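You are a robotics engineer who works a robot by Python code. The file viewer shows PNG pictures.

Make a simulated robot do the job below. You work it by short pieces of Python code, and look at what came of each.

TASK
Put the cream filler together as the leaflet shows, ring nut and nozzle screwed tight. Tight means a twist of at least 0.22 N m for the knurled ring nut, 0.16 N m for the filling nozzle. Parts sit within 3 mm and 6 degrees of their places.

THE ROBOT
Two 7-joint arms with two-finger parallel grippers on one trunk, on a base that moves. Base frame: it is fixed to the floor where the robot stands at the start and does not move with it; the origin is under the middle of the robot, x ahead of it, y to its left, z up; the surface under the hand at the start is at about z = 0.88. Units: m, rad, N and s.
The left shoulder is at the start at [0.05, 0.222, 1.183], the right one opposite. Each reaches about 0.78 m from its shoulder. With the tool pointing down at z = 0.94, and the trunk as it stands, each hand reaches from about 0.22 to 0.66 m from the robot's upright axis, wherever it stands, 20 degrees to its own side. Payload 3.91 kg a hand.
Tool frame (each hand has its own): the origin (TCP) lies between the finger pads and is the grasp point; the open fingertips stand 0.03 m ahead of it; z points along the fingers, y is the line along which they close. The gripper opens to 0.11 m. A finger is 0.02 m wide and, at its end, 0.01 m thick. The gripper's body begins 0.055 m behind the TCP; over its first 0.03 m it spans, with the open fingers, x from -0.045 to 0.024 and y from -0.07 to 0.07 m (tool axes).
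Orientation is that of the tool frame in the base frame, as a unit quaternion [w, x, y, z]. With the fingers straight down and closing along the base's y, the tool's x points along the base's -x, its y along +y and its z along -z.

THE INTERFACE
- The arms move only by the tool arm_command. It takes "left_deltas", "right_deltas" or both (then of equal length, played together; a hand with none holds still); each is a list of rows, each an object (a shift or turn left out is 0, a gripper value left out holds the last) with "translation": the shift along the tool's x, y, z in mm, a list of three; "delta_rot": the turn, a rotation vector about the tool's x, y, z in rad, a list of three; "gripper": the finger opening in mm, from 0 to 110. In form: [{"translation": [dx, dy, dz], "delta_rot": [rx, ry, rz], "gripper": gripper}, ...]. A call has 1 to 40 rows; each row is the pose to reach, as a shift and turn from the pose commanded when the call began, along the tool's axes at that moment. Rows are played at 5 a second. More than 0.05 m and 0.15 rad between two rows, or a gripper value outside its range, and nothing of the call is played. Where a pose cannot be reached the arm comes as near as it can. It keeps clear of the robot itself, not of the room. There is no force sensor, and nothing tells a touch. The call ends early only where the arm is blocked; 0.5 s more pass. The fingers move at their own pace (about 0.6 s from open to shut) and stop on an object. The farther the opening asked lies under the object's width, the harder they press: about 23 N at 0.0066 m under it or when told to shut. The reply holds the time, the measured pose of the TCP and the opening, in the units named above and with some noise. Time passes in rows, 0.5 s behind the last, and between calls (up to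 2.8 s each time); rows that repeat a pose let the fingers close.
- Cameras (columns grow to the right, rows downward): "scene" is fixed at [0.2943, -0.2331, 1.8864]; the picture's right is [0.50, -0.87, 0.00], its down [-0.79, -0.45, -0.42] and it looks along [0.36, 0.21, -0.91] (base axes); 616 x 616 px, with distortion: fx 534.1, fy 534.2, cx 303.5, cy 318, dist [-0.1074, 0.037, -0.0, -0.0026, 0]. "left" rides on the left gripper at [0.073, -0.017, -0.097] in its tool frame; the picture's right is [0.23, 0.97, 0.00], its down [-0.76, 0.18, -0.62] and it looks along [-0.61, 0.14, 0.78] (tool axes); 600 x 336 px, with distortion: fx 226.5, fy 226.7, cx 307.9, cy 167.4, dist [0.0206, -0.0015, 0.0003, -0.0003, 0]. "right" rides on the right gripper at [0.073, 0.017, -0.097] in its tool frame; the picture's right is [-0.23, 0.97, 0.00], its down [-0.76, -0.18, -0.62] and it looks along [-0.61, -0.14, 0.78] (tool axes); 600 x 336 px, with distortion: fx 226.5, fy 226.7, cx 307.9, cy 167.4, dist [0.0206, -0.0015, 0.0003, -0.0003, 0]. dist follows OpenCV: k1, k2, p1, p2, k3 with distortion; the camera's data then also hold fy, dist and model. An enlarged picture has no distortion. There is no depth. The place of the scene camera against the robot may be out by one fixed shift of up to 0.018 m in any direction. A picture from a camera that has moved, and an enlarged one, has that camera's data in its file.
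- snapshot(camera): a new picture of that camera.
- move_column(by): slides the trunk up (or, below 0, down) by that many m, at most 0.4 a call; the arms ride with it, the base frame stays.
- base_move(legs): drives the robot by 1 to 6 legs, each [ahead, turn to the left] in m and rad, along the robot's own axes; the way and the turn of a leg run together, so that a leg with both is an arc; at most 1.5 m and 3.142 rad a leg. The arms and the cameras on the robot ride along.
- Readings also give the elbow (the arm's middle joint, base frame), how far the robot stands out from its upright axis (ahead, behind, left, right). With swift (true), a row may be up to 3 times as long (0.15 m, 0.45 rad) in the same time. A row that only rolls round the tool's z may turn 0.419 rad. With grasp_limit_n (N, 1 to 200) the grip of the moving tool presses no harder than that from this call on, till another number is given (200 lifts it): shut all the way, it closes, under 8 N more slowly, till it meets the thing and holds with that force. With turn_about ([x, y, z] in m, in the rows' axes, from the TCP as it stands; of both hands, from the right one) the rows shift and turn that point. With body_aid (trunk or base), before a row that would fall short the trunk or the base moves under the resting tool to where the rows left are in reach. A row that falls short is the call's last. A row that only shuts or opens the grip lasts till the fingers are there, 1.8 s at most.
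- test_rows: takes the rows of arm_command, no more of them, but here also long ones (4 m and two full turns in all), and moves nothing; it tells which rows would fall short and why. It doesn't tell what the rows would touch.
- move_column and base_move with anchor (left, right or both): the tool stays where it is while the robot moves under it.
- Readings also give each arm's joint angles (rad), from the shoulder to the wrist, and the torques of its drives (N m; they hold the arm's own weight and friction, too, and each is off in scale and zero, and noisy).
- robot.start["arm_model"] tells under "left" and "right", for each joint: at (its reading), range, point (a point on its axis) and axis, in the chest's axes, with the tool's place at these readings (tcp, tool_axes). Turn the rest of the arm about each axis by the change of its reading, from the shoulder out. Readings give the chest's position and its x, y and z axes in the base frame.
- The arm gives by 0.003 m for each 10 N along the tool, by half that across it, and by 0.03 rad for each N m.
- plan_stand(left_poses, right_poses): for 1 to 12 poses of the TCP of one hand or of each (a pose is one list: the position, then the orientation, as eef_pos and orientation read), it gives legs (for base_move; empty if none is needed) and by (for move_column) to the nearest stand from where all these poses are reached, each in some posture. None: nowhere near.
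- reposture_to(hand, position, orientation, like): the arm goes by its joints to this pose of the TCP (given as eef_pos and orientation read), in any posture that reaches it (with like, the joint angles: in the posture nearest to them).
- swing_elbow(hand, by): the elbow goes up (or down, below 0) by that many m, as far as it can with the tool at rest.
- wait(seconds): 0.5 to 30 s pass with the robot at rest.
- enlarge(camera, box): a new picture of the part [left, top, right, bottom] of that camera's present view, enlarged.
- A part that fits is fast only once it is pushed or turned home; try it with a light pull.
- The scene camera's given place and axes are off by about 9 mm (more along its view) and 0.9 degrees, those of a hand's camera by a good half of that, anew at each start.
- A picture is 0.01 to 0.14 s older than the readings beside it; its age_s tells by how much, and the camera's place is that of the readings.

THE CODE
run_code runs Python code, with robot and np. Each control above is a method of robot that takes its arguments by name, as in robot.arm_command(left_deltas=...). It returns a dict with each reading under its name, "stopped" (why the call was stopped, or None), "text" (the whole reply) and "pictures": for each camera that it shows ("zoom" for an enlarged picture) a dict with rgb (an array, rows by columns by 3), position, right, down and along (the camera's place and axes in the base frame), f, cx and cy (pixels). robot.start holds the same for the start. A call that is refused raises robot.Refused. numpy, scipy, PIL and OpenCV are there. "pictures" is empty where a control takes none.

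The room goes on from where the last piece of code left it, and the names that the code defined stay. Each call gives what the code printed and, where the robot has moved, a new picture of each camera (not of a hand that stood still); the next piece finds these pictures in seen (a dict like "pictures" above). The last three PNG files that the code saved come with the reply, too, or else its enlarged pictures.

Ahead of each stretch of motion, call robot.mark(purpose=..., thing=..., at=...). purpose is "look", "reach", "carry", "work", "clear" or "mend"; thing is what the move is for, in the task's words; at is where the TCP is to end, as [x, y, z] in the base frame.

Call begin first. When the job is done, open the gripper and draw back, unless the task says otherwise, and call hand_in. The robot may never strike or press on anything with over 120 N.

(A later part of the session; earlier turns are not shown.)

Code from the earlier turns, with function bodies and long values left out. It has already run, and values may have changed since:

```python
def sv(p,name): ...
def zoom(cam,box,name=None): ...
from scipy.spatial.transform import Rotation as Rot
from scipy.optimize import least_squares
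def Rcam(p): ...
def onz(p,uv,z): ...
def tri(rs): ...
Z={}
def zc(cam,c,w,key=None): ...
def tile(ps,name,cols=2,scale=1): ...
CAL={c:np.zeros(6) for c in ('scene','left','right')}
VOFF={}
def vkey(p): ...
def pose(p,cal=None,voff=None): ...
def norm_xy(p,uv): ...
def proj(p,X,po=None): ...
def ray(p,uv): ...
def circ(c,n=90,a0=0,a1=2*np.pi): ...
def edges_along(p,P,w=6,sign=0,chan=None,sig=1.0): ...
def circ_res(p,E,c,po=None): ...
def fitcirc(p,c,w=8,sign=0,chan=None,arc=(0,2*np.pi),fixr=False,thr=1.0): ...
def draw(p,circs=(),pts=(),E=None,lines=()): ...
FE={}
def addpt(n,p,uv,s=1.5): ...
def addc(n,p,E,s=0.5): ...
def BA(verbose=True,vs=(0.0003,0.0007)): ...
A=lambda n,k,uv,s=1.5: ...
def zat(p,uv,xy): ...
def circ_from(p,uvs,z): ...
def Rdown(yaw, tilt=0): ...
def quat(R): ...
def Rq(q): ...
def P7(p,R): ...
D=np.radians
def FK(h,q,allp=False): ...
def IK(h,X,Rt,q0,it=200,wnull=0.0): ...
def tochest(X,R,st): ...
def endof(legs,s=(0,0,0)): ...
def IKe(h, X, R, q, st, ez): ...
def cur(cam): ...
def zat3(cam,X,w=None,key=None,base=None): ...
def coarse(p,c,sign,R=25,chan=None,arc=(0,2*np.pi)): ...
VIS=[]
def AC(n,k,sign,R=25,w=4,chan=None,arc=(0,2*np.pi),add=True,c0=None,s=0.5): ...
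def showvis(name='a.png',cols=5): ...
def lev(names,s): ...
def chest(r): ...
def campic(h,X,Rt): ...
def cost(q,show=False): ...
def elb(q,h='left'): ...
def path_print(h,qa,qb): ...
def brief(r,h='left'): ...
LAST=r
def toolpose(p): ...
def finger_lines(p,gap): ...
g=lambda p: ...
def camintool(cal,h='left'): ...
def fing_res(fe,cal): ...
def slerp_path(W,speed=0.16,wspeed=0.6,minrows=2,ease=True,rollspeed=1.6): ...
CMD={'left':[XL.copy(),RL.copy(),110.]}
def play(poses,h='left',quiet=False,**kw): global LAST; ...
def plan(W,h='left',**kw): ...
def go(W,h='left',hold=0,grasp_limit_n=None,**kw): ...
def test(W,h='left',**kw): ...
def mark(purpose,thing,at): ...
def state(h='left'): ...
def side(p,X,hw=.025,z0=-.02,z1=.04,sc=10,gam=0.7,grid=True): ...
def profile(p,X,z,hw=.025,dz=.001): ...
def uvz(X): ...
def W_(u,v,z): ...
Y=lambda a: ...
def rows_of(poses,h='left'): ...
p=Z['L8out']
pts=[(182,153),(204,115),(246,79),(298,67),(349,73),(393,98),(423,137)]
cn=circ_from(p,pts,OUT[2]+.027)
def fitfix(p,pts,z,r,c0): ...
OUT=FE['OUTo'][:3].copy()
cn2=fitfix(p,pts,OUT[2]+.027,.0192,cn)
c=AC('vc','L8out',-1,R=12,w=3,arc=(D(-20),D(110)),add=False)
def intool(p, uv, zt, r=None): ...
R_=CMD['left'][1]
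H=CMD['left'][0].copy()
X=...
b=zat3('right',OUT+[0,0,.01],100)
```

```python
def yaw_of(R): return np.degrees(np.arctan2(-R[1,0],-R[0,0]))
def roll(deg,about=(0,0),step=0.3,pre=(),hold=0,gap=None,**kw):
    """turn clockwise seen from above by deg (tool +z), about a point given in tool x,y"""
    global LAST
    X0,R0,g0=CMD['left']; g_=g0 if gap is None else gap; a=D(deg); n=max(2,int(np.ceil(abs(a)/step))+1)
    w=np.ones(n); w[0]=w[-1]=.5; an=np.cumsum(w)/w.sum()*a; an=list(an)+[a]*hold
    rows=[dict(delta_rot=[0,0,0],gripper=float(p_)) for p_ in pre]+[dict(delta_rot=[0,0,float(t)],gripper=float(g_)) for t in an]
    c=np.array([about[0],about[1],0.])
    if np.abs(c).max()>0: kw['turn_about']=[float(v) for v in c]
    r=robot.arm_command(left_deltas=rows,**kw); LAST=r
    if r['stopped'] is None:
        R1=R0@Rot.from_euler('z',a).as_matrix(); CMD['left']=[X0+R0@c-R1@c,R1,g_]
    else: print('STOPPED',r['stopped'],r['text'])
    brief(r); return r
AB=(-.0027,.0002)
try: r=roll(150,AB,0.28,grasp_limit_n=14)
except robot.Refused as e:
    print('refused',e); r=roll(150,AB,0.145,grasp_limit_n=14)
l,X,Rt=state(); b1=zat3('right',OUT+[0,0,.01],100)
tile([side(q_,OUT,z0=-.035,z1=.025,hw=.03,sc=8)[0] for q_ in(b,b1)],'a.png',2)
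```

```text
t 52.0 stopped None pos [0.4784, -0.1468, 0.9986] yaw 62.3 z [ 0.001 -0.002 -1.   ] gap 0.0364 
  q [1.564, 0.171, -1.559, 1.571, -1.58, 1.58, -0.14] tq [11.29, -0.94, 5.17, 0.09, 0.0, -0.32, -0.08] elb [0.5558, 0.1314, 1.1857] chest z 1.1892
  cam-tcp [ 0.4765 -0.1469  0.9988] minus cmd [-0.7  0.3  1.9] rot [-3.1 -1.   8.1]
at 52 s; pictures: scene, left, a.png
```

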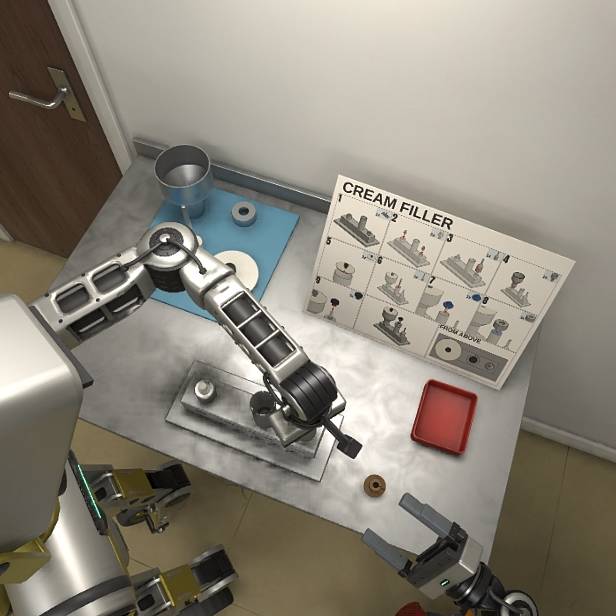

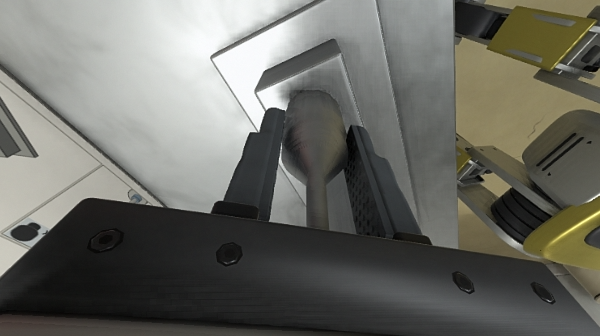

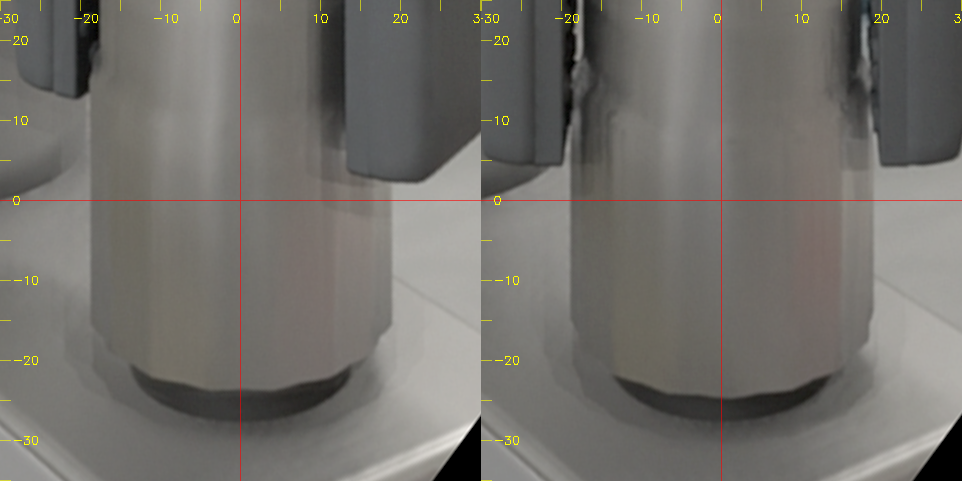

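```python
r=roll(150,AB,0.3)
l,X,Rt=state(); b2=zat3('right',OUT+[0,0,.01],100)
tile([side(q_,OUT,z0=-.035,z1=.025,hw=.03,sc=8)[0] for q_ in(b1,b2)],'a.png',2)
```

```text
t 54.4 stopped None pos [0.4784, -0.1427, 0.998] yaw -87.9 z [ 0.001 -0.004 -1.   ] gap 0.0364 
  q [1.562, 0.187, -1.56, 1.59, -1.58, 1.576, -2.759] tq [11.96, 0.62, 5.38, 0.73, 0.42, 0.4, -0.05] elb [0.5574, 0.1345, 1.1856] chest z 1.1892
  cam-tcp [ 0.4777 -0.1436  0.9985] minus cmd [-0.4 -1.6  1.6] rot [-2.9  0.6  4. ]
at 54 s; pictures: scene, left, a.png
```

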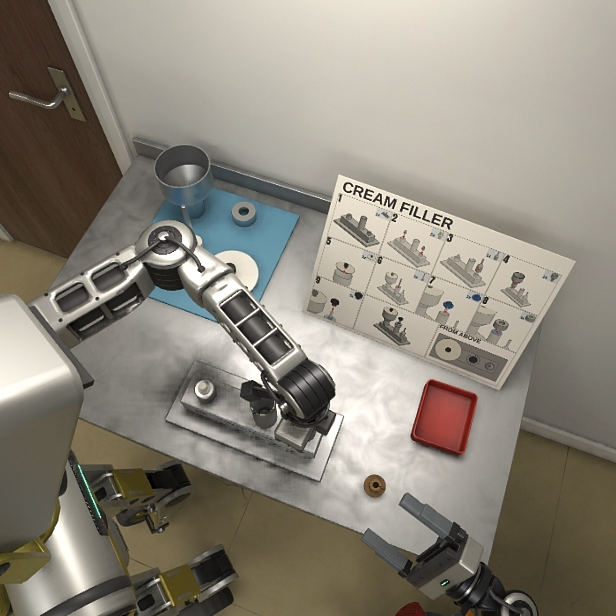

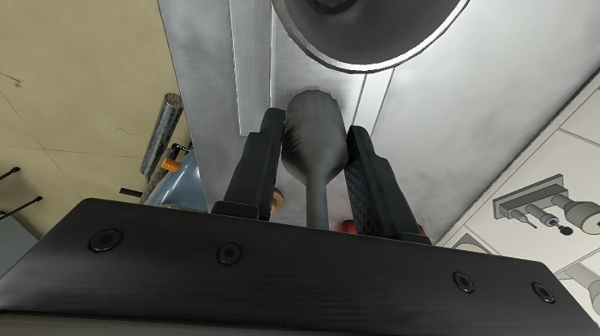

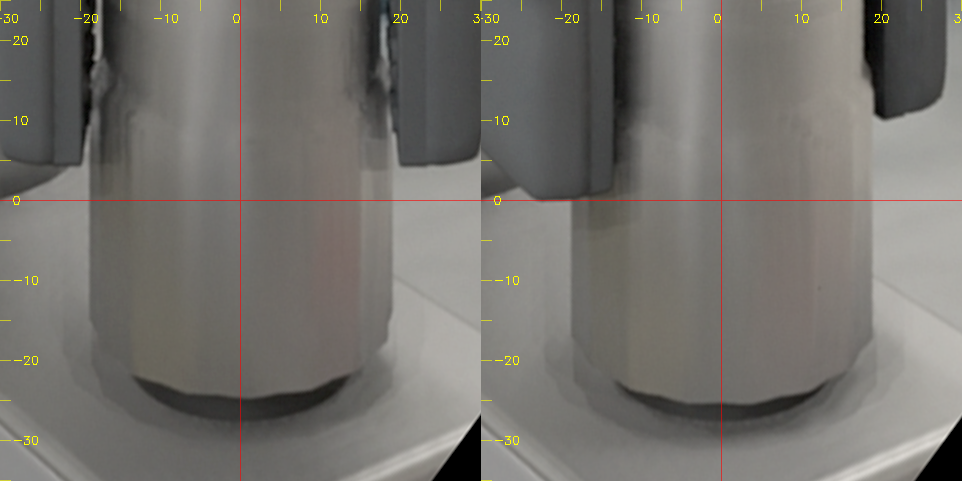

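```python
R_=CMD['left'][1]; Cn=np.array([OUT[0]+.0003,OUT[1]+.0005,.9979])
play([(CMD['left'][0]+[0,0,.001],R_,50),(Cn,R_,50)],quiet=True)
r=roll(-315,step=0.4); l,X,Rt=state()
R_=CMD['left'][1]
play([(Cn,R_,0),(Cn,R_,0),(Cn,R_,0),(Cn-[0,0,.0012],R_,0)],grasp_limit_n=14)
r=roll(160,step=0.3)
l,X,Rt=state(); b3=zat3('right',OUT+[0,0,.01],100)
tile([side(q_,OUT,z0=-.035,z1=.025,hw=.03,sc=8)[0] for q_ in(b2,b3)],'a.png',2)
```

```text
t 58.6 stopped None pos [0.4801, -0.1444, 0.998] yaw -132.8 z [ 0.003 -0.001 -1.   ] gap 0.0496 
  q [1.557, 0.18, -1.555, 1.583, -1.588, 1.585, 2.738] tq [13.19, 0.03, 6.56, 0.1, -0.08, 0.1, 0.04] elb [0.5565, 0.136, 1.1836] chest z 1.1891
  cam-tcp [ 0.4792 -0.1432  0.9984] minus cmd [1.1 1.3 0.5] rot [ 2.2 -3.8  4.5]
t 60.1 stopped None pos [0.4786, -0.144, 0.9969] yaw -133.0 z [ 0.004  0.002 -1.   ] gap 0.0377 
  q [1.555, 0.176, -1.555, 1.578, -1.588, 1.585, 2.733] tq [12.31, -0.48, 5.58, -0.17, 0.17, 0.2, -0.03] elb [0.5552, 0.133, 1.1837] chest z 1.1892
t 62.8 stopped None pos [0.479, -0.1458, 0.9975] yaw 67.3 z [-0.002 -0.004 -1.   ] gap 0.0377 
  q [1.559, 0.18, -1.56, 1.578, -1.581, 1.576, -0.052] tq [12.95, -0.08, 5.94, 0.6, 0.37, 0.37, -0.07] elb [0.5527, 0.1329, 1.1847] chest z 1.1891
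  cam-tcp [ 0.4782 -0.1465  0.9967] minus cmd [ 0.1 -2.   0. ] rot [-3.3  3.2  9.2]
at 63 s; pictures: scene, left, a.png
```

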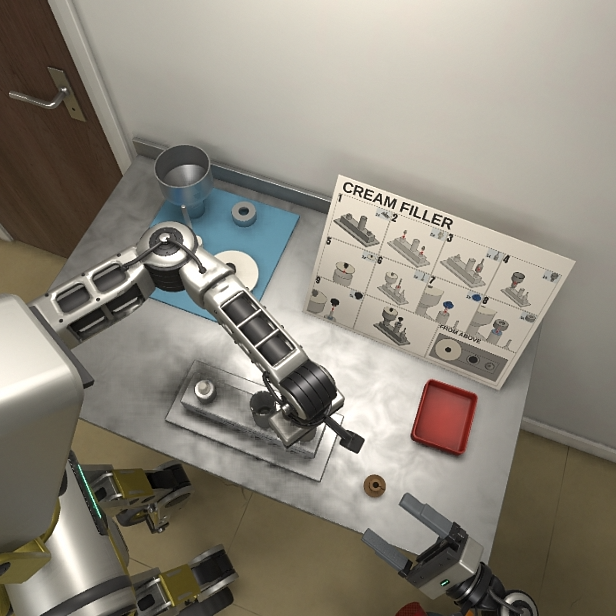

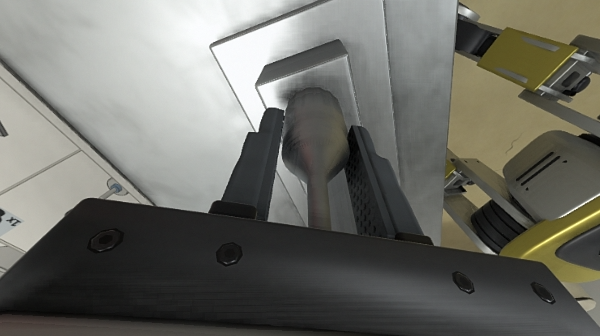

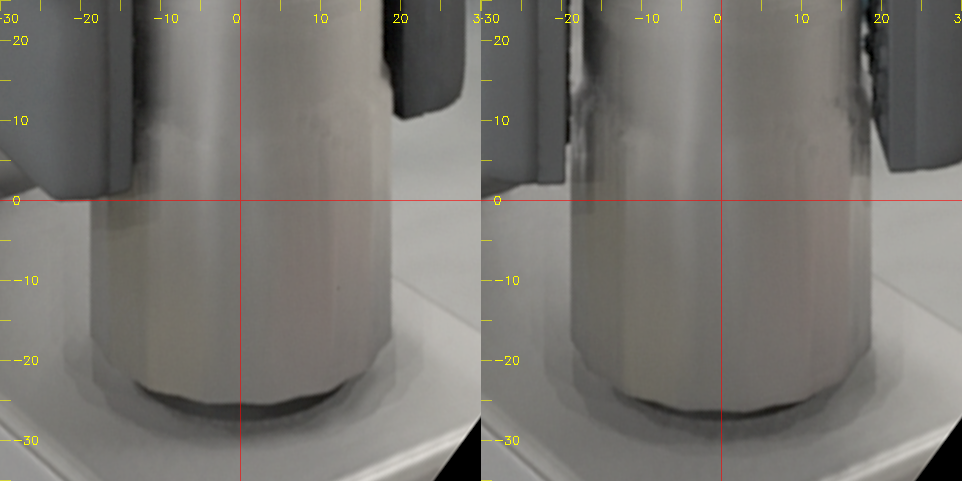

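```python
r=roll(157,step=0.28)
l,X,Rt=state(); b4=zat3('right',OUT+[0,0,.01],100)
tile([side(q_,OUT,z0=-.035,z1=.025,hw=.03,sc=8)[0] for q_ in(b3,b4)],'a.png',2)
```

```text
t 65.4 stopped None pos [0.4783, -0.1441, 0.9956] yaw -89.7 z [ 0.  0. -1.] gap 0.0377 
  q [1.56, 0.178, -1.566, 1.58, -1.581, 1.574, -2.793] tq [13.69, 0.15, 6.76, 0.66, 0.5, 0.42, -0.07] elb [0.5552, 0.1329, 1.1892] chest z 1.1891
  cam-tcp [ 0.4773 -0.144   0.9956] minus cmd [-0.8  0.6 -1.1] rot [ 2.2 -0.2  6.5]
at 65 s; pictures: scene, left, a.png
```

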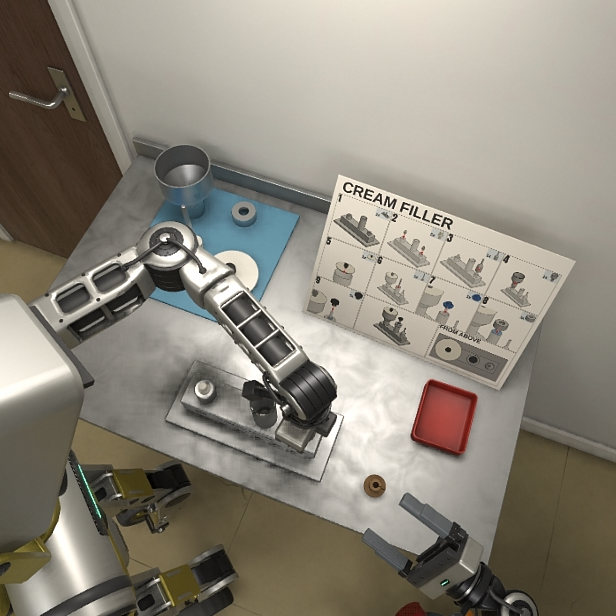

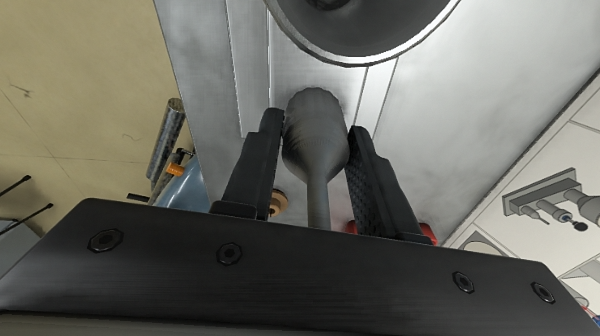

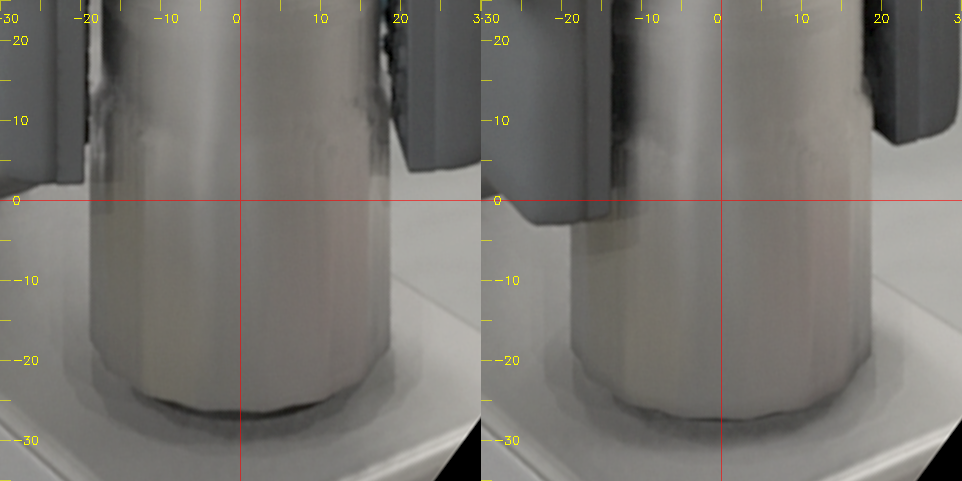

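```python
R_=CMD['left'][1]; Cn=np.array([OUT[0]+.0003,OUT[1]+.0005,.9965])
play([(Cn,R_,50),(Cn,R_,50)],quiet=True)
r=roll(-315,step=0.4)
R_=CMD['left'][1]
play([(Cn,R_,0),(Cn,R_,0),(Cn,R_,0),(Cn-[0,0,.001],R_,0)],grasp_limit_n=14)
bs=[b4]; tot=0
for i in range(4):
    r=roll(78,step=0.28); tot+=78; l,X,Rt=state(); bs.append(zat3('right',OUT+[0,0,.01],100))
    if r['left_joint torques'][6]<-0.18: break
print(tot)
tile([side(q_,OUT,z0=-.035,z1=.005,hw=.025,sc=8)[0] for q_ in bs],'a.png',3)
```

```text
t 69.6 stopped None pos [0.4779, -0.1447, 0.9958] yaw -134.7 z [ 0.001 -0.002 -1.   ] gap 0.0499 
  q [1.569, 0.178, -1.573, 1.578, -1.573, 1.567, 2.704] tq [13.96, -0.02, 6.86, 0.29, 0.01, 0.08, 0.06] elb [0.5582, 0.1334, 1.186] chest z 1.1883
t 71.1 stopped None pos [0.4778, -0.145, 0.996] yaw -135.0 z [ 0.001 -0.002 -1.   ] gap 0.0367 
  q [1.569, 0.178, -1.573, 1.576, -1.573, 1.567, 2.697] tq [12.27, -0.08, 5.74, -0.01, 0.15, 0.25, -0.03] elb [0.5582, 0.1334, 1.186] chest z 1.1884
t 72.7 stopped None pos [0.4778, -0.1446, 0.9956] yaw 147.1 z [-0.002  0.001 -1.   ] gap 0.0367 
  q [1.567, 0.178, -1.569, 1.576, -1.573, 1.571, 1.335] tq [13.23, 0.41, 6.2, 0.23, 0.04, 0.04, -0.05] elb [0.5571, 0.1305, 1.1846] chest z 1.1883
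  cam-tcp [ 0.478  -0.1451  0.9967] minus cmd [-0.1 -0.6  1.2] rot [0.4 0.1 0.2]
t 74.2 stopped None pos [0.4781, -0.1444, 0.9965] yaw 68.7 z [ 0.001  0.003 -1.   ] gap 0.0367 
  q [1.566, 0.176, -1.569, 1.576, -1.576, 1.573, -0.031] tq [11.93, -0.4, 5.54, 0.46, 0.36, 0.34, -0.03] elb [0.5571, 0.1305, 1.1846] chest z 1.1884
  cam-tcp [ 0.4782 -0.145   0.9971] minus cmd [ 0.1 -0.5  1.6] rot [ 1.9 -0.4 -4.6]
t 75.7 stopped None pos [0.4782, -0.1447, 0.9961] yaw -9.1 z [ 0.006 -0.    -1.   ] gap 0.0367 
  q [1.566, 0.178, -1.571, 1.578, -1.58, 1.571, -1.386] tq [12.7, -0.17, 6.06, 0.68, 0.44, 0.46, -0.03] elb [0.5571, 0.1305, 1.1846] chest z 1.1884
  cam-tcp [ 0.4776 -0.145   0.9942] minus cmd [-0.5 -0.4 -1.3] rot [ 1.8 -1.8  0.7]
t 77.3 stopped None pos [0.4782, -0.1452, 0.9953] yaw -87.2 z [ 0.001 -0.001 -1.   ] gap 0.0367 
  q [1.564, 0.178, -1.571, 1.581, -1.581, 1.567, -2.749] tq [13.47, 0.82, 6.45, 0.89, 0.42, 0.41, -0.09] elb [0.5555, 0.1328, 1.1867] chest z 1.1883
  cam-tcp [ 0.4778 -0.1448  0.9945] minus cmd [-0.3 -0.3 -1. ] rot [-1.8 -2.1 -2.6]
312
at 77 s; pictures: scene, a.png
```

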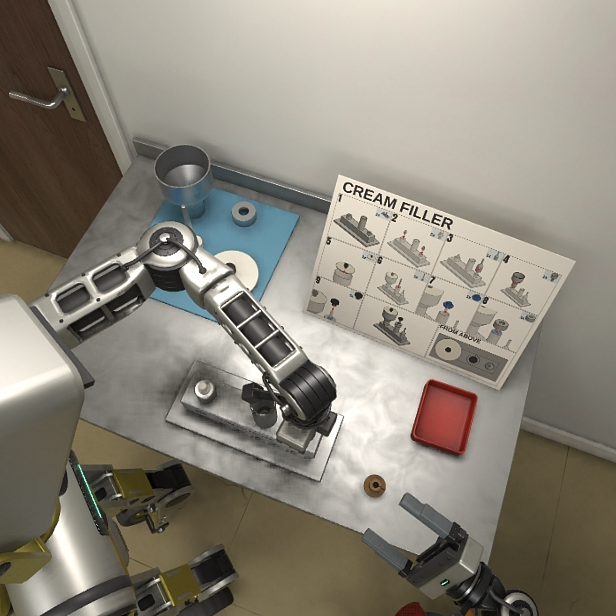

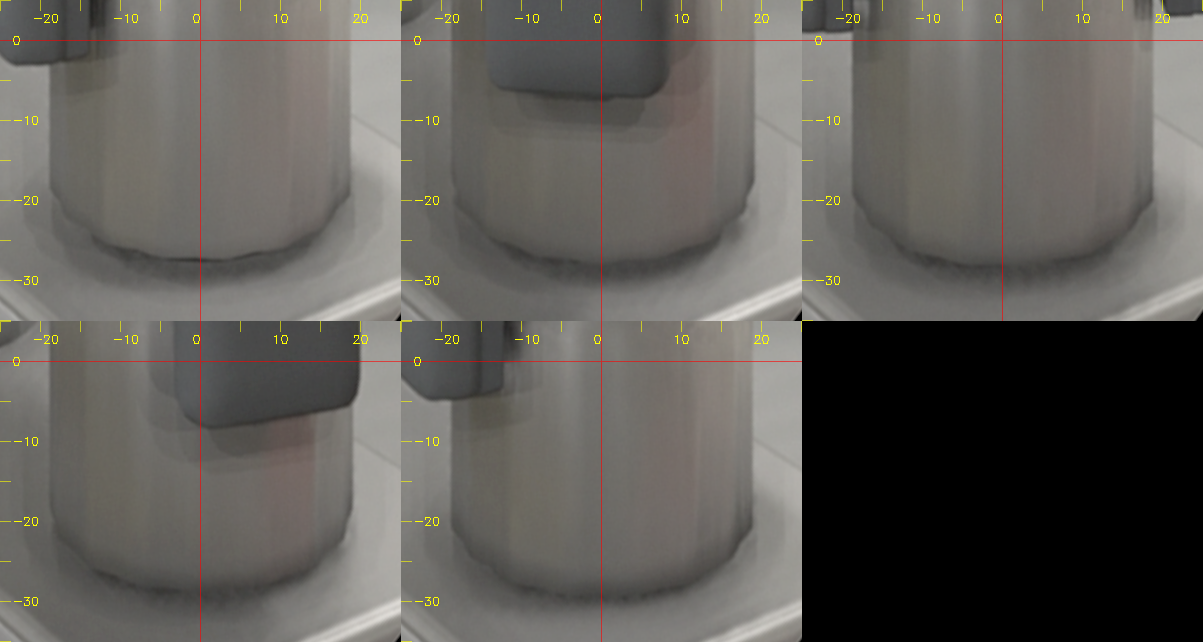

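```python
R_=CMD['left'][1]; Cn=np.array([OUT[0]+.0002,OUT[1]+.0003,.9950])
play([(Cn,R_,50),(Cn,R_,50)],quiet=True)
r=roll(-215,step=0.4)
R_=CMD['left'][1]
play([(Cn,R_,0),(Cn,R_,0),(Cn,R_,0),(Cn-[0,0,.0005],R_,0)],grasp_limit_n=14)
bs=[bs[-1]]; ls=[zat3('left',OUT+[0,0,0],140)]; tot=0
for i in range(5):
    r=roll(42,step=0.2); tot+=42; bs.append(zat3('right',OUT+[0,0,.01],100)); ls.append(zat3('left',OUT+[0,0,0],140))
    if r['left_joint torques'][6]<-0.18: break
print(tot)
tile([side(q_,OUT,z0=-.035,z1=.005,hw=.025,sc=8)[0] for q_ in bs],'a.png',3); tile([g(q_) for q_ in ls],'b.png',2)
```

```text
t 80.8 stopped None pos [0.4784, -0.1456, 0.995] yaw 128.3 z [ 0.001  0.002 -1.   ] gap 0.0506 
  q [1.55, 0.175, -1.562, 1.573, -1.592, 1.576, 1.007] tq [13.7, -0.11, 6.58, -0.17, -0.07, 0.0, -0.01] elb [0.557, 0.1309, 1.1858] chest z 1.1889
t 82.3 stopped None pos [0.4785, -0.1456, 0.995] yaw 127.8 z [-0.001  0.003 -1.   ] gap 0.0374 
  q [1.55, 0.175, -1.562, 1.573, -1.592, 1.576, 1.002] tq [13.59, 0.43, 6.43, -0.1, -0.07, 0.01, 0.02] elb [0.557, 0.1309, 1.1858] chest z 1.1889
t 83.7 stopped None pos [0.4782, -0.1455, 0.9947] yaw 86.0 z [-0.    -0.006 -1.   ] gap 0.0374 
  q [1.552, 0.178, -1.566, 1.58, -1.593, 1.571, 0.274] tq [13.12, 0.82, 6.26, 0.89, 0.33, 0.23, -0.04] elb [0.5567, 0.1342, 1.1859] chest z 1.1889
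t 85.0 stopped None pos [0.478, -0.1454, 0.9945] yaw 43.8 z [ 0.001 -0.002 -1.   ] gap 0.0374 
  q [1.553, 0.178, -1.567, 1.58, -1.59, 1.569, -0.463] tq [13.78, 0.72, 6.88, 0.76, 0.5, 0.43, -0.05] elb [0.557, 0.1306, 1.1852] chest z 1.1888
t 86.3 stopped None pos [0.4786, -0.1447, 0.994] yaw 1.6 z [-0.002 -0.002 -1.   ] gap 0.0374 
  q [1.553, 0.178, -1.569, 1.58, -1.587, 1.567, -1.199] tq [13.18, 0.06, 6.16, 0.31, 0.51, 0.39, -0.07] elb [0.557, 0.1306, 1.1852] chest z 1.1889
t 88.2 stopped None pos [0.4788, -0.1446, 0.9941] yaw -39.6 z [-0.004 -0.001 -1.   ] gap 0.0373 
  q [1.555, 0.176, -1.571, 1.576, -1.583, 1.569, -1.923] tq [14.51, 0.7, 7.25, 0.91, 0.26, 0.42, -0.15] elb [0.557, 0.1306, 1.1852] chest z 1.1889
t 89.6 stopped None pos [0.4793, -0.1447, 0.9961] yaw -82.0 z [ 0.003  0.    -1.   ] gap 0.0377 
  q [1.559, 0.18, -1.571, 1.583, -1.585, 1.569, -2.655] tq [13.6, -1.58, 6.78, 0.33, 0.34, -0.32, -0.24] elb [0.5571, 0.1335, 1.1861] chest z 1.1889
210
at 90 s; pictures: scene, left, a.png, b.png
```

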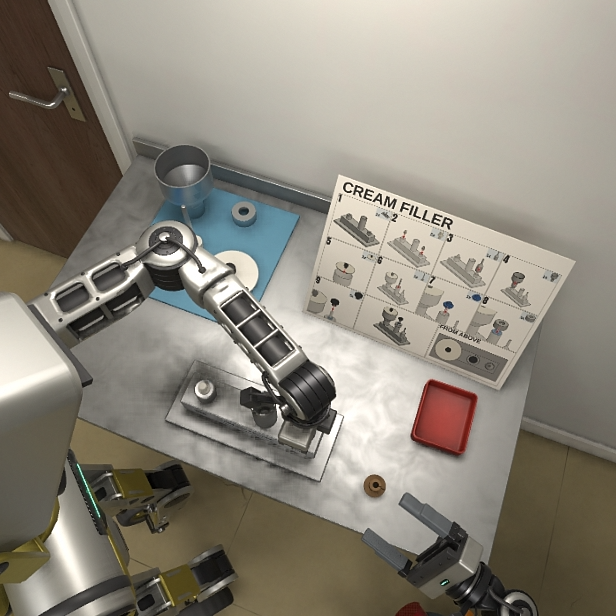

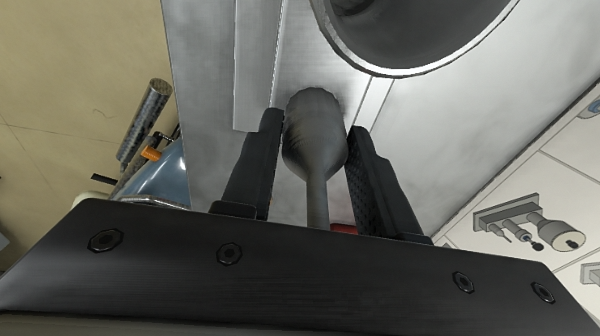

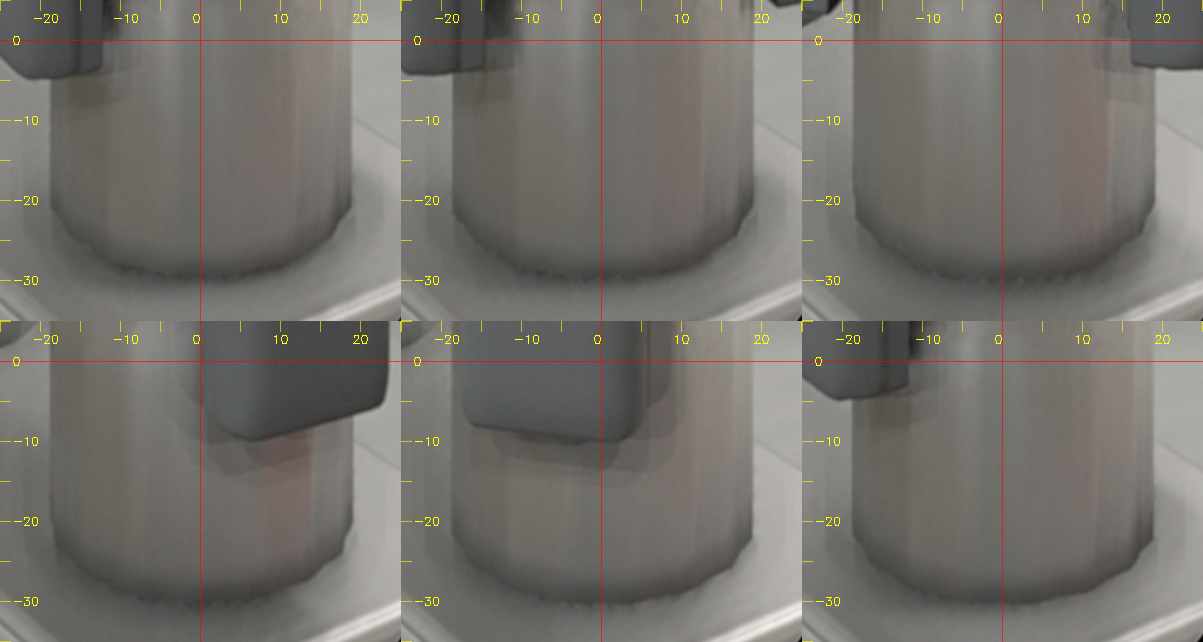

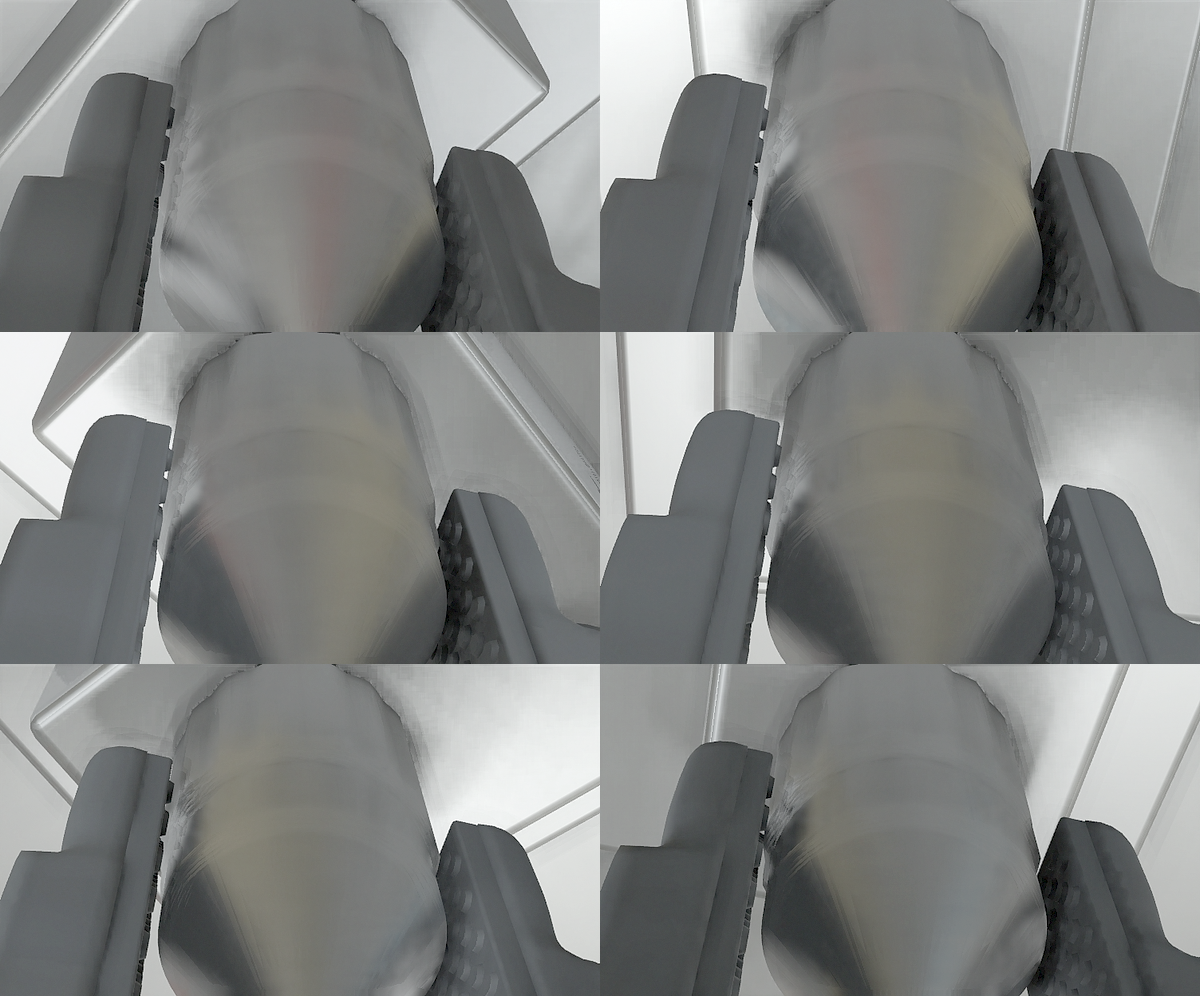

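```python
l0=zc('left',(315,125),110)
r=roll(14,step=0.08,pre=(0,0),grasp_limit_n=200)
l1=zc('left',(315,125),110)
tq=[r['left_joint torques'][6]]
r=robot.wait(seconds=0.5); tq.append(r['left_joint torques'][6]); print(tq)
tile([g(l0),g(l1)],'a.png')
```

```text
t 91.2 stopped None pos [0.4795, -0.1446, 0.9961] yaw -95.7 z [ 0.001 -0.001 -1.   ] gap 0.0366 
  q [1.559, 0.18, -1.571, 1.583, -1.585, 1.567, -2.894] tq [12.74, -1.22, 6.81, 1.16, 0.53, -0.42, -0.29] elb [0.559, 0.1339, 1.1863] chest z 1.1889
[-0.29, -0.29]
at 92 s; pictures: scene, left, a.png
```

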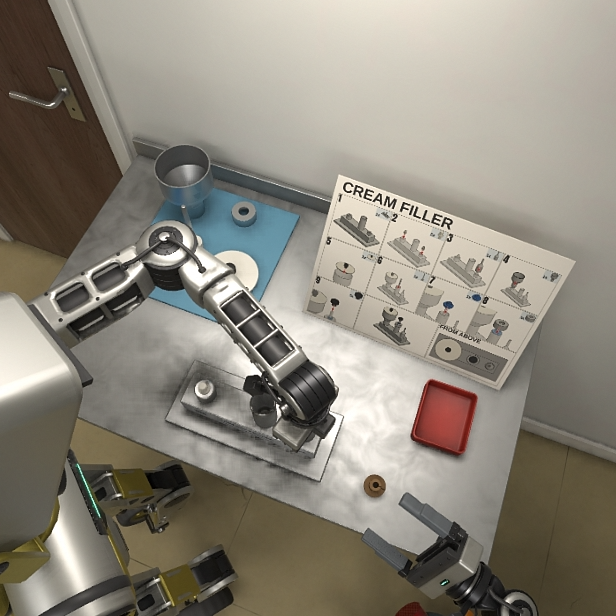

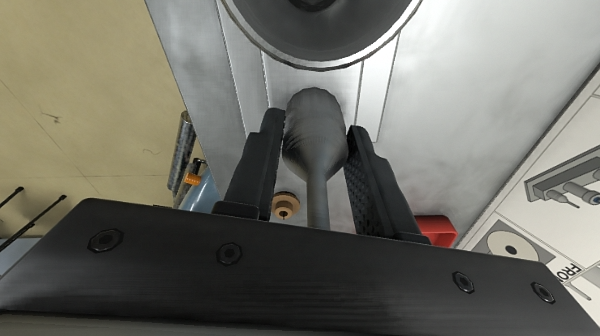

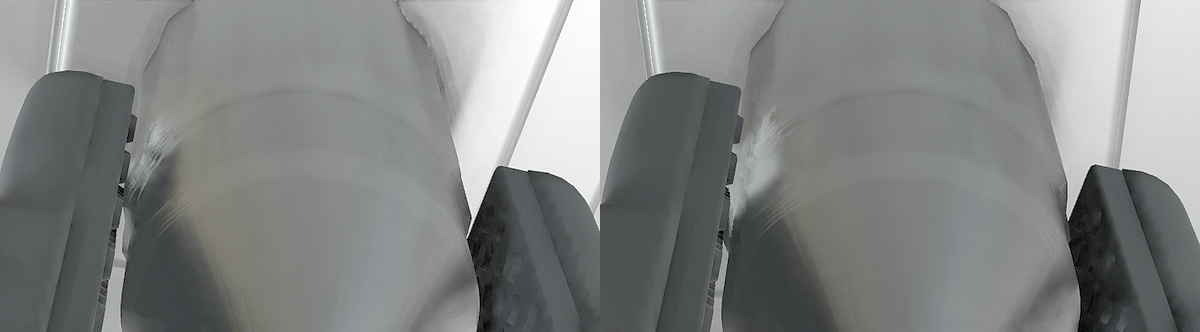

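```python
R_=CMD['left'][1]; Cn=CMD['left'][0].copy()
mark("clear","filling nozzle",Cn+[0,0,.09])
play([(Cn,R_,52),(Cn,R_,52)],quiet=True)
HPc=FE['hopi'][:3].copy(); RH=Y(12); ey=RH[:,1]
G=HPc+ey*.0545+[0,0,-.0115]
mark("reach","hopper",G)
Wp=[(Cn+[0,0,.06],R_,52,.14),(Cn+[.015,.01,.105],Y(-88),50),([.62,.10,1.125],Y(-35),36),(G+[-.025,-.025,.085],Y(6),28),(G+[0,0,.052],RH,28,.12),(G,RH,28,.07)]
test(Wp,speed=.2,wspeed=.7)
r=go(Wp,speed=.2,wspeed=.7)
l,X,Rt=state(); s=cur('scene')
print('hopper in tool',Rt.T@(HPc-X)*1000)
p=zc('left',(230,130),330,'L9hop')
tile([draw(g(p),[FE['hopi']]),g(p)],'a.png',1,scale=1.5)
for n,k in(('OUTo',None),): pass
Z['S9base']=zat3('scene',(FE['INo']+FE['cyli'])/2,110,None,s); AC('INo','S9base',-1,R=10,add=False);AC('cyli','S9base',1,R=10,w=3,add=False); VIS.clear()
```

```text
25 rows
every row is in reach
t 98.2 stopped None pos [0.7848, 0.3752, 1.026] yaw 12.1 z [ 0.    -0.002 -1.   ] gap 0.0283 
  q [1.616, 1.3, -1.534, 1.11, -1.593, 1.648, -2.609] tq [8.86, 0.11, 5.66, -0.07, -0.03, -0.02, -0.06] elb [0.504, 0.4464, 1.1951] chest z 1.1901
  cam-tcp [0.7842 0.3749 1.0264] minus cmd [-0.9  0.4 -0.3] rot [-3.4  0.8  2.2]
hopper in tool [ -0.6726 -55.1397 -11.6357]
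INo S9base [0.4491 0.043  0.9703 0.016 ] 120 d [ 0.04  0.05  0.   -0.03]
cyli S9base [ 0.4666 -0.0708  1.0302  0.0187] 120 d [ 0.    0.08  0.   -0.02]
at 98 s; pictures: scene, left, a.png
```

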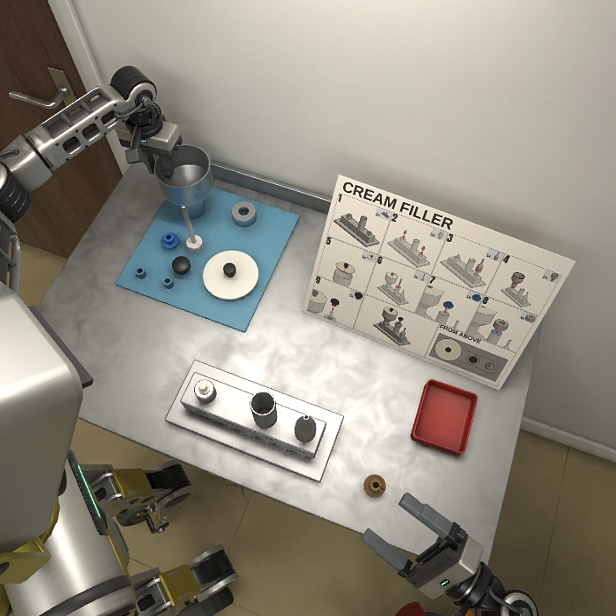

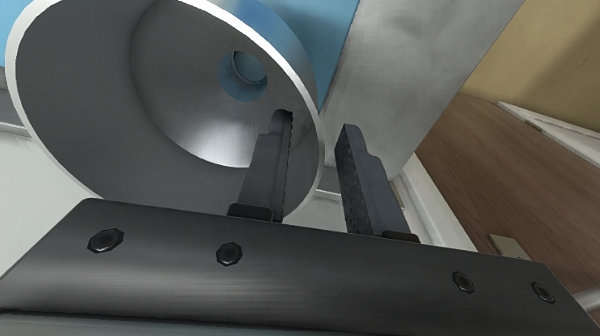

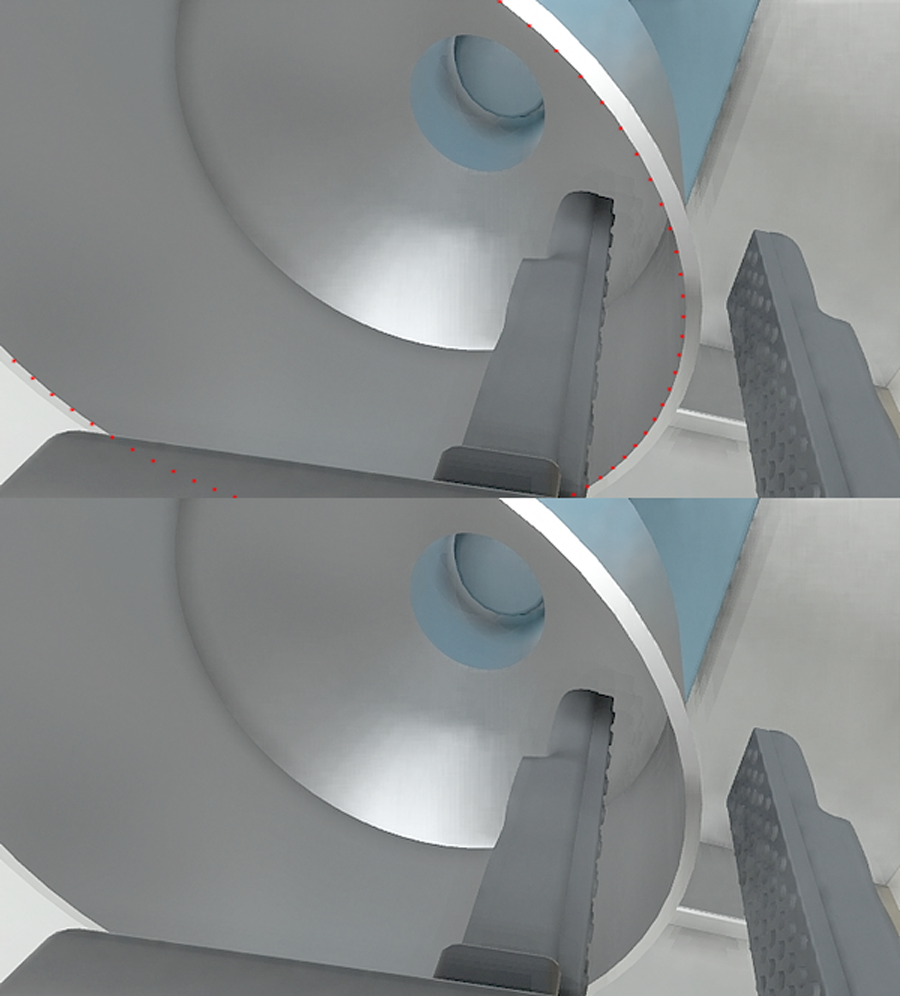

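```python
n0=zc('left',(245,75),100,'L9neck'); l9=l
G=CMD['left'][0]-ey*.0003
play([(G,RH,8),(G,RH,0),(G,RH,0),(G,RH,0)])
IN=FE['INo'][:3].copy()
def hp(c,yaw,dz,*a):  # TCP pose for the hopper's axis at c (x,y), TCP height dz
    R=Y(yaw); return (np.r_[(np.array([c[0],c[1],0])+R[:,1]*.0548)[:2],dz],R,0)+a
zH=.9703+.020+.007+.1405
mark("carry","hopper",hp(IN,-78,1.08)[0])
Wp=[(G+[0,0,.04],RH,0,.06),hp(W_(.825,.17,0),8,1.13,.12),hp(W_(.79,.085,0),0,1.15),hp(W_(.68,.035,0),-22,1.155),hp(W_(.53,-.012,0),-60,1.155),hp(IN+[.006,.002,0],-76,1.15,.1),hp(IN,-78,zH,.05)]
test(Wp,speed=.15,wspeed=.6)
r=go(Wp,speed=.15,wspeed=.6,hold=1)
l,X,Rt=state(); rr=cur('right')
n1=zc('left',(245,75),100,'L10neck'); b=zat3('right',IN+[0,0,.03],100,'R10',rr); b2=zat3('right',IN+[0,0,.09],130,'R10b',rr)
tile([g(n0),g(n1)],'a.png',1,1.5); tile([side(b,IN,z0=-.035,z1=.07,hw=.04,sc=6)[0],side(b2,IN,z0=0,z1=.19,hw=.075,sc=3)[0]],'b.png')
for z in(-.015,.01,.03,.04,.06): print(z,profile(b,IN,z,.03))
```

```text
t 99.8 stopped None pos [0.7858, 0.3733, 1.0259] yaw 12.1 z [-0.002 -0.    -1.   ] gap 0.0038 
  q [1.616, 1.297, -1.534, 1.107, -1.595, 1.649, -2.609] tq [10.4, -0.1, 6.56, -0.19, -0.16, 0.0, 0.05] elb [0.5039, 0.4463, 1.1953] chest z 1.19
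26 rows
every row is in reach
t 105.5 stopped None pos [0.5006, 0.055, 1.1382] yaw -77.8 z [-0.003 -0.    -1.   ] gap 0.0038 
  q [1.852, 0.824, -1.377, 2.103, -1.194, 1.806, -2.644] tq [11.43, -0.21, 6.38, -2.31, 0.21, -0.06, 0.01] elb [0.5642, 0.3273, 1.2524] chest z 1.1905
  cam-tcp [0.5015 0.0554 1.139 ] minus cmd [-1.1  1.   1.2] rot [-0.5 -0.2  5.6]
-0.015 [(np.float64(-17.9), -2.7), (np.float64(17.3), 4.0), (np.float64(18.1), -9.7), (np.float64(29.8), -4.0)]
0.01 [(np.float64(-6.4), 9.4), (np.float64(6.1), 3.6), (np.float64(6.7), -6.7), (np.float64(29.8), -3.4)]
0.03 [(np.float64(-22.8), -14.9), (np.float64(24.1), -9.3), (np.float64(29.7), 7.9)]
0.04 [(np.float64(-22.8), -18.4), (np.float64(24.3), -12.3)]
0.06 [(np.float64(-22.8), -18.3), (np.float64(24.3), -13.2)]
at 105 s; pictures: scene, left, a.png, b.png
```

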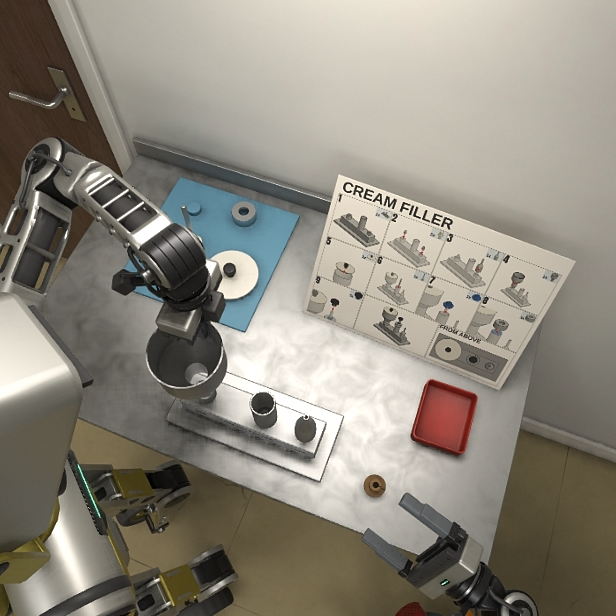

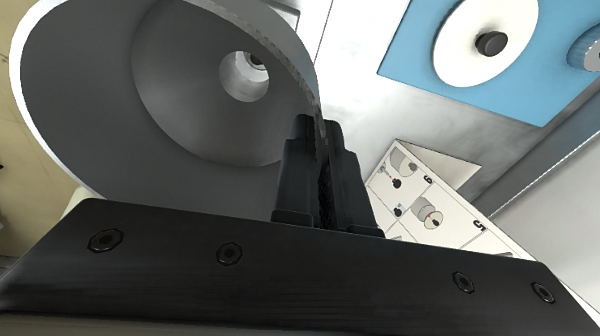

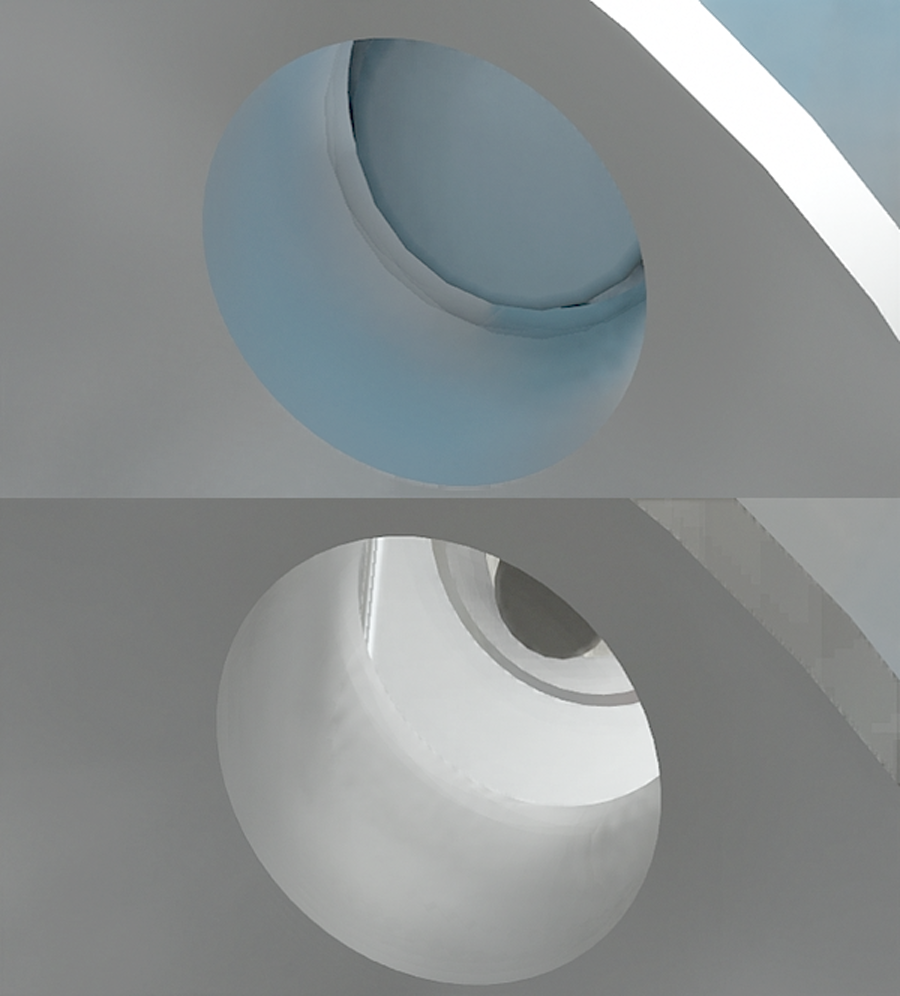

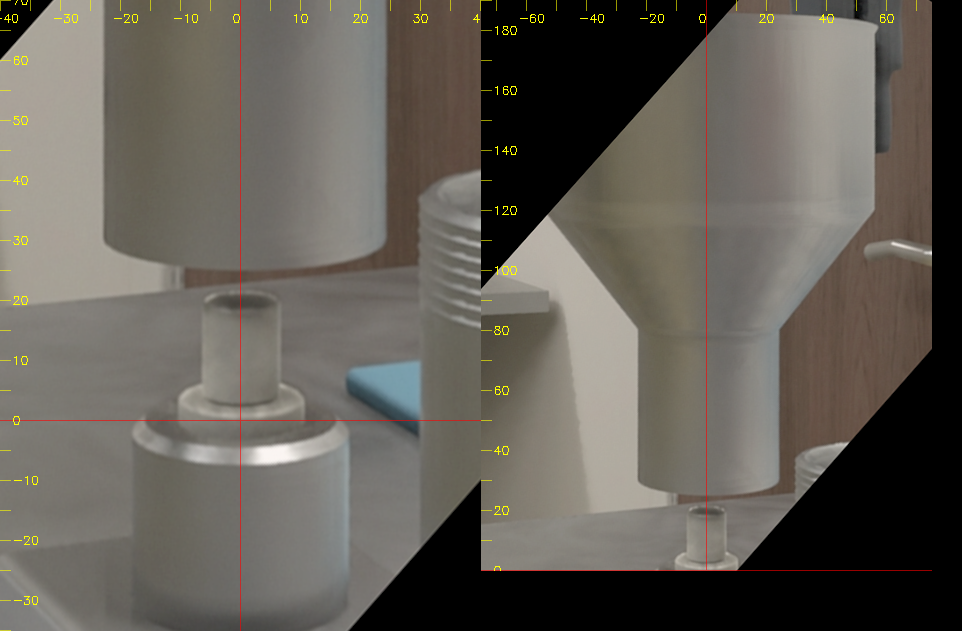

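```python
p=Z['L10neck']
T_=lambda pts:[(x/1.5,(y-498)/1.5) for x,y in pts]
hole=T_([(217,720),(260,590),(390,535),(560,598),(661,805),(600,945),(480,984),(320,915)])
for dz in(.079,.081,.083): print('hole',dz,(circ_from(p,hole,IN[2]+dz)-np.r_[IN,0])*1000)
bot=T_([(362,600),(372,658),(420,730),(490,782),(570,806),(630,795),(660,777)])
print('bore',(circ_from(p,bot,IN[2]+.031)-np.r_[IN,0])*1000)
boss=T_([(446,545),(460,595),(500,650),(560,686),(610,695),(634,691)])
print('boss',(circ_from(p,boss,IN[2])-np.r_[IN,0])*1000,(fitfix(p,boss,IN[2],.016,IN)-IN[:2])*1000)
vt=T_([(497,570),(498,605),(520,642),(555,659),(585,653),(602,639)])
print('valve',(circ_from(p,vt,IN[2]+.02)-np.r_[IN,0])*1000,(fitfix(p,vt,IN[2]+.02,.0064,IN)-IN[:2])*1000)
FE['tmp']=np.r_[IN+[0,0,.1818],.0538]; pf=dict(l); AC('tmp',l,1,R=4,w=3,add=False); showvis('a.png')
```

```text
hole 0.079 [ 0.5697  0.1407 79.     18.6373]
hole 0.081 [ 0.7809  0.9438 81.     18.4273]
hole 0.083 [ 0.9921  1.7468 83.     18.2174]
bore [ 0.9766  1.0684 31.     19.1539]
boss [ 0.243   0.6611  0.     16.3358] [0.1599 0.2563]
valve [ 0.075  -0.1731 20.      6.3001] [ 0.0867 -0.0367]
tmp  [0.4499 0.0448 1.1521 0.0529] 51 d [ 0.8   1.82  0.   -0.94]
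at 105 s; pictures: a.png
```

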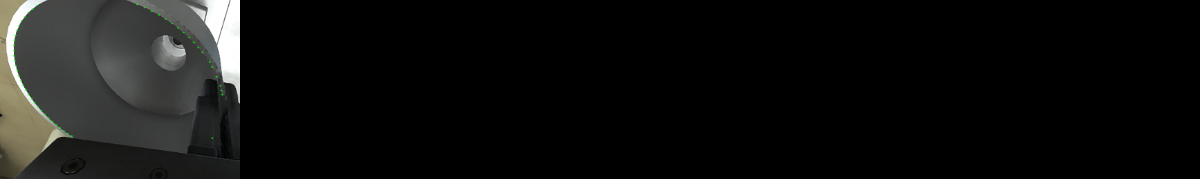

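```python
R_=CMD['left'][1]; H=CMD['left'][0]+[-.0007,-.0006,0]
mark("work","hopper",H-[0,0,.061])
def chk(X0,z0,z1,hw=.04,sc=6,dz=.02,w=100):
    l,X,Rt=state(); b=zat3('right',X0+[0,0,dz],w); return l,X,Rt,b,side(b,X0,z0=z0,z1=z1,hw=hw,sc=sc)[0]
r=go([(H-[0,0,.025],R_,0,.05),(H-[0,0,.040],R_,0,.025)])
l,X,Rt,b,i1=chk(IN,-.04,.03); ims=[i1]
if (X-CMD['left'][0])[2]<.004:
    r=go([(H-[0,0,.063],R_,0,.025)],hold=1); l,X,Rt,b,i2=chk(IN,-.04,.03); ims.append(i2)
tile(ims,'a.png')
```

```text
t 107.7 stopped None pos [0.502, 0.0538, 1.0985] yaw -77.8 z [-0.003 -0.003 -1.   ] gap 0.0038 
  q [1.775, 0.845, -1.433, 2.164, -1.293, 1.73, -2.635] tq [11.06, -0.44, 6.65, -1.79, 0.2, -0.08, 0.02] elb [0.5667, 0.3273, 1.2398] chest z 1.1914
  cam-tcp [0.5013 0.0526 1.0987] minus cmd [-0.6 -1.1  0.9] rot [-0.9  1.   5.4]
t 109.4 stopped None pos [0.5011, 0.0524, 1.0777] yaw -77.8 z [-0.003 -0.    -1.   ] gap 0.0038 
  q [1.728, 0.852, -1.456, 2.185, -1.349, 1.698, -2.632] tq [9.15, -0.38, 5.18, -0.7, 0.37, -0.22, 0.02] elb [0.5694, 0.3294, 1.2255] chest z 1.1916
  cam-tcp [0.5019 0.0533 1.0766] minus cmd [-0.1 -0.4  1.8] rot [-0.2  0.5  6.1]
at 109 s; pictures: scene, left, a.png
```

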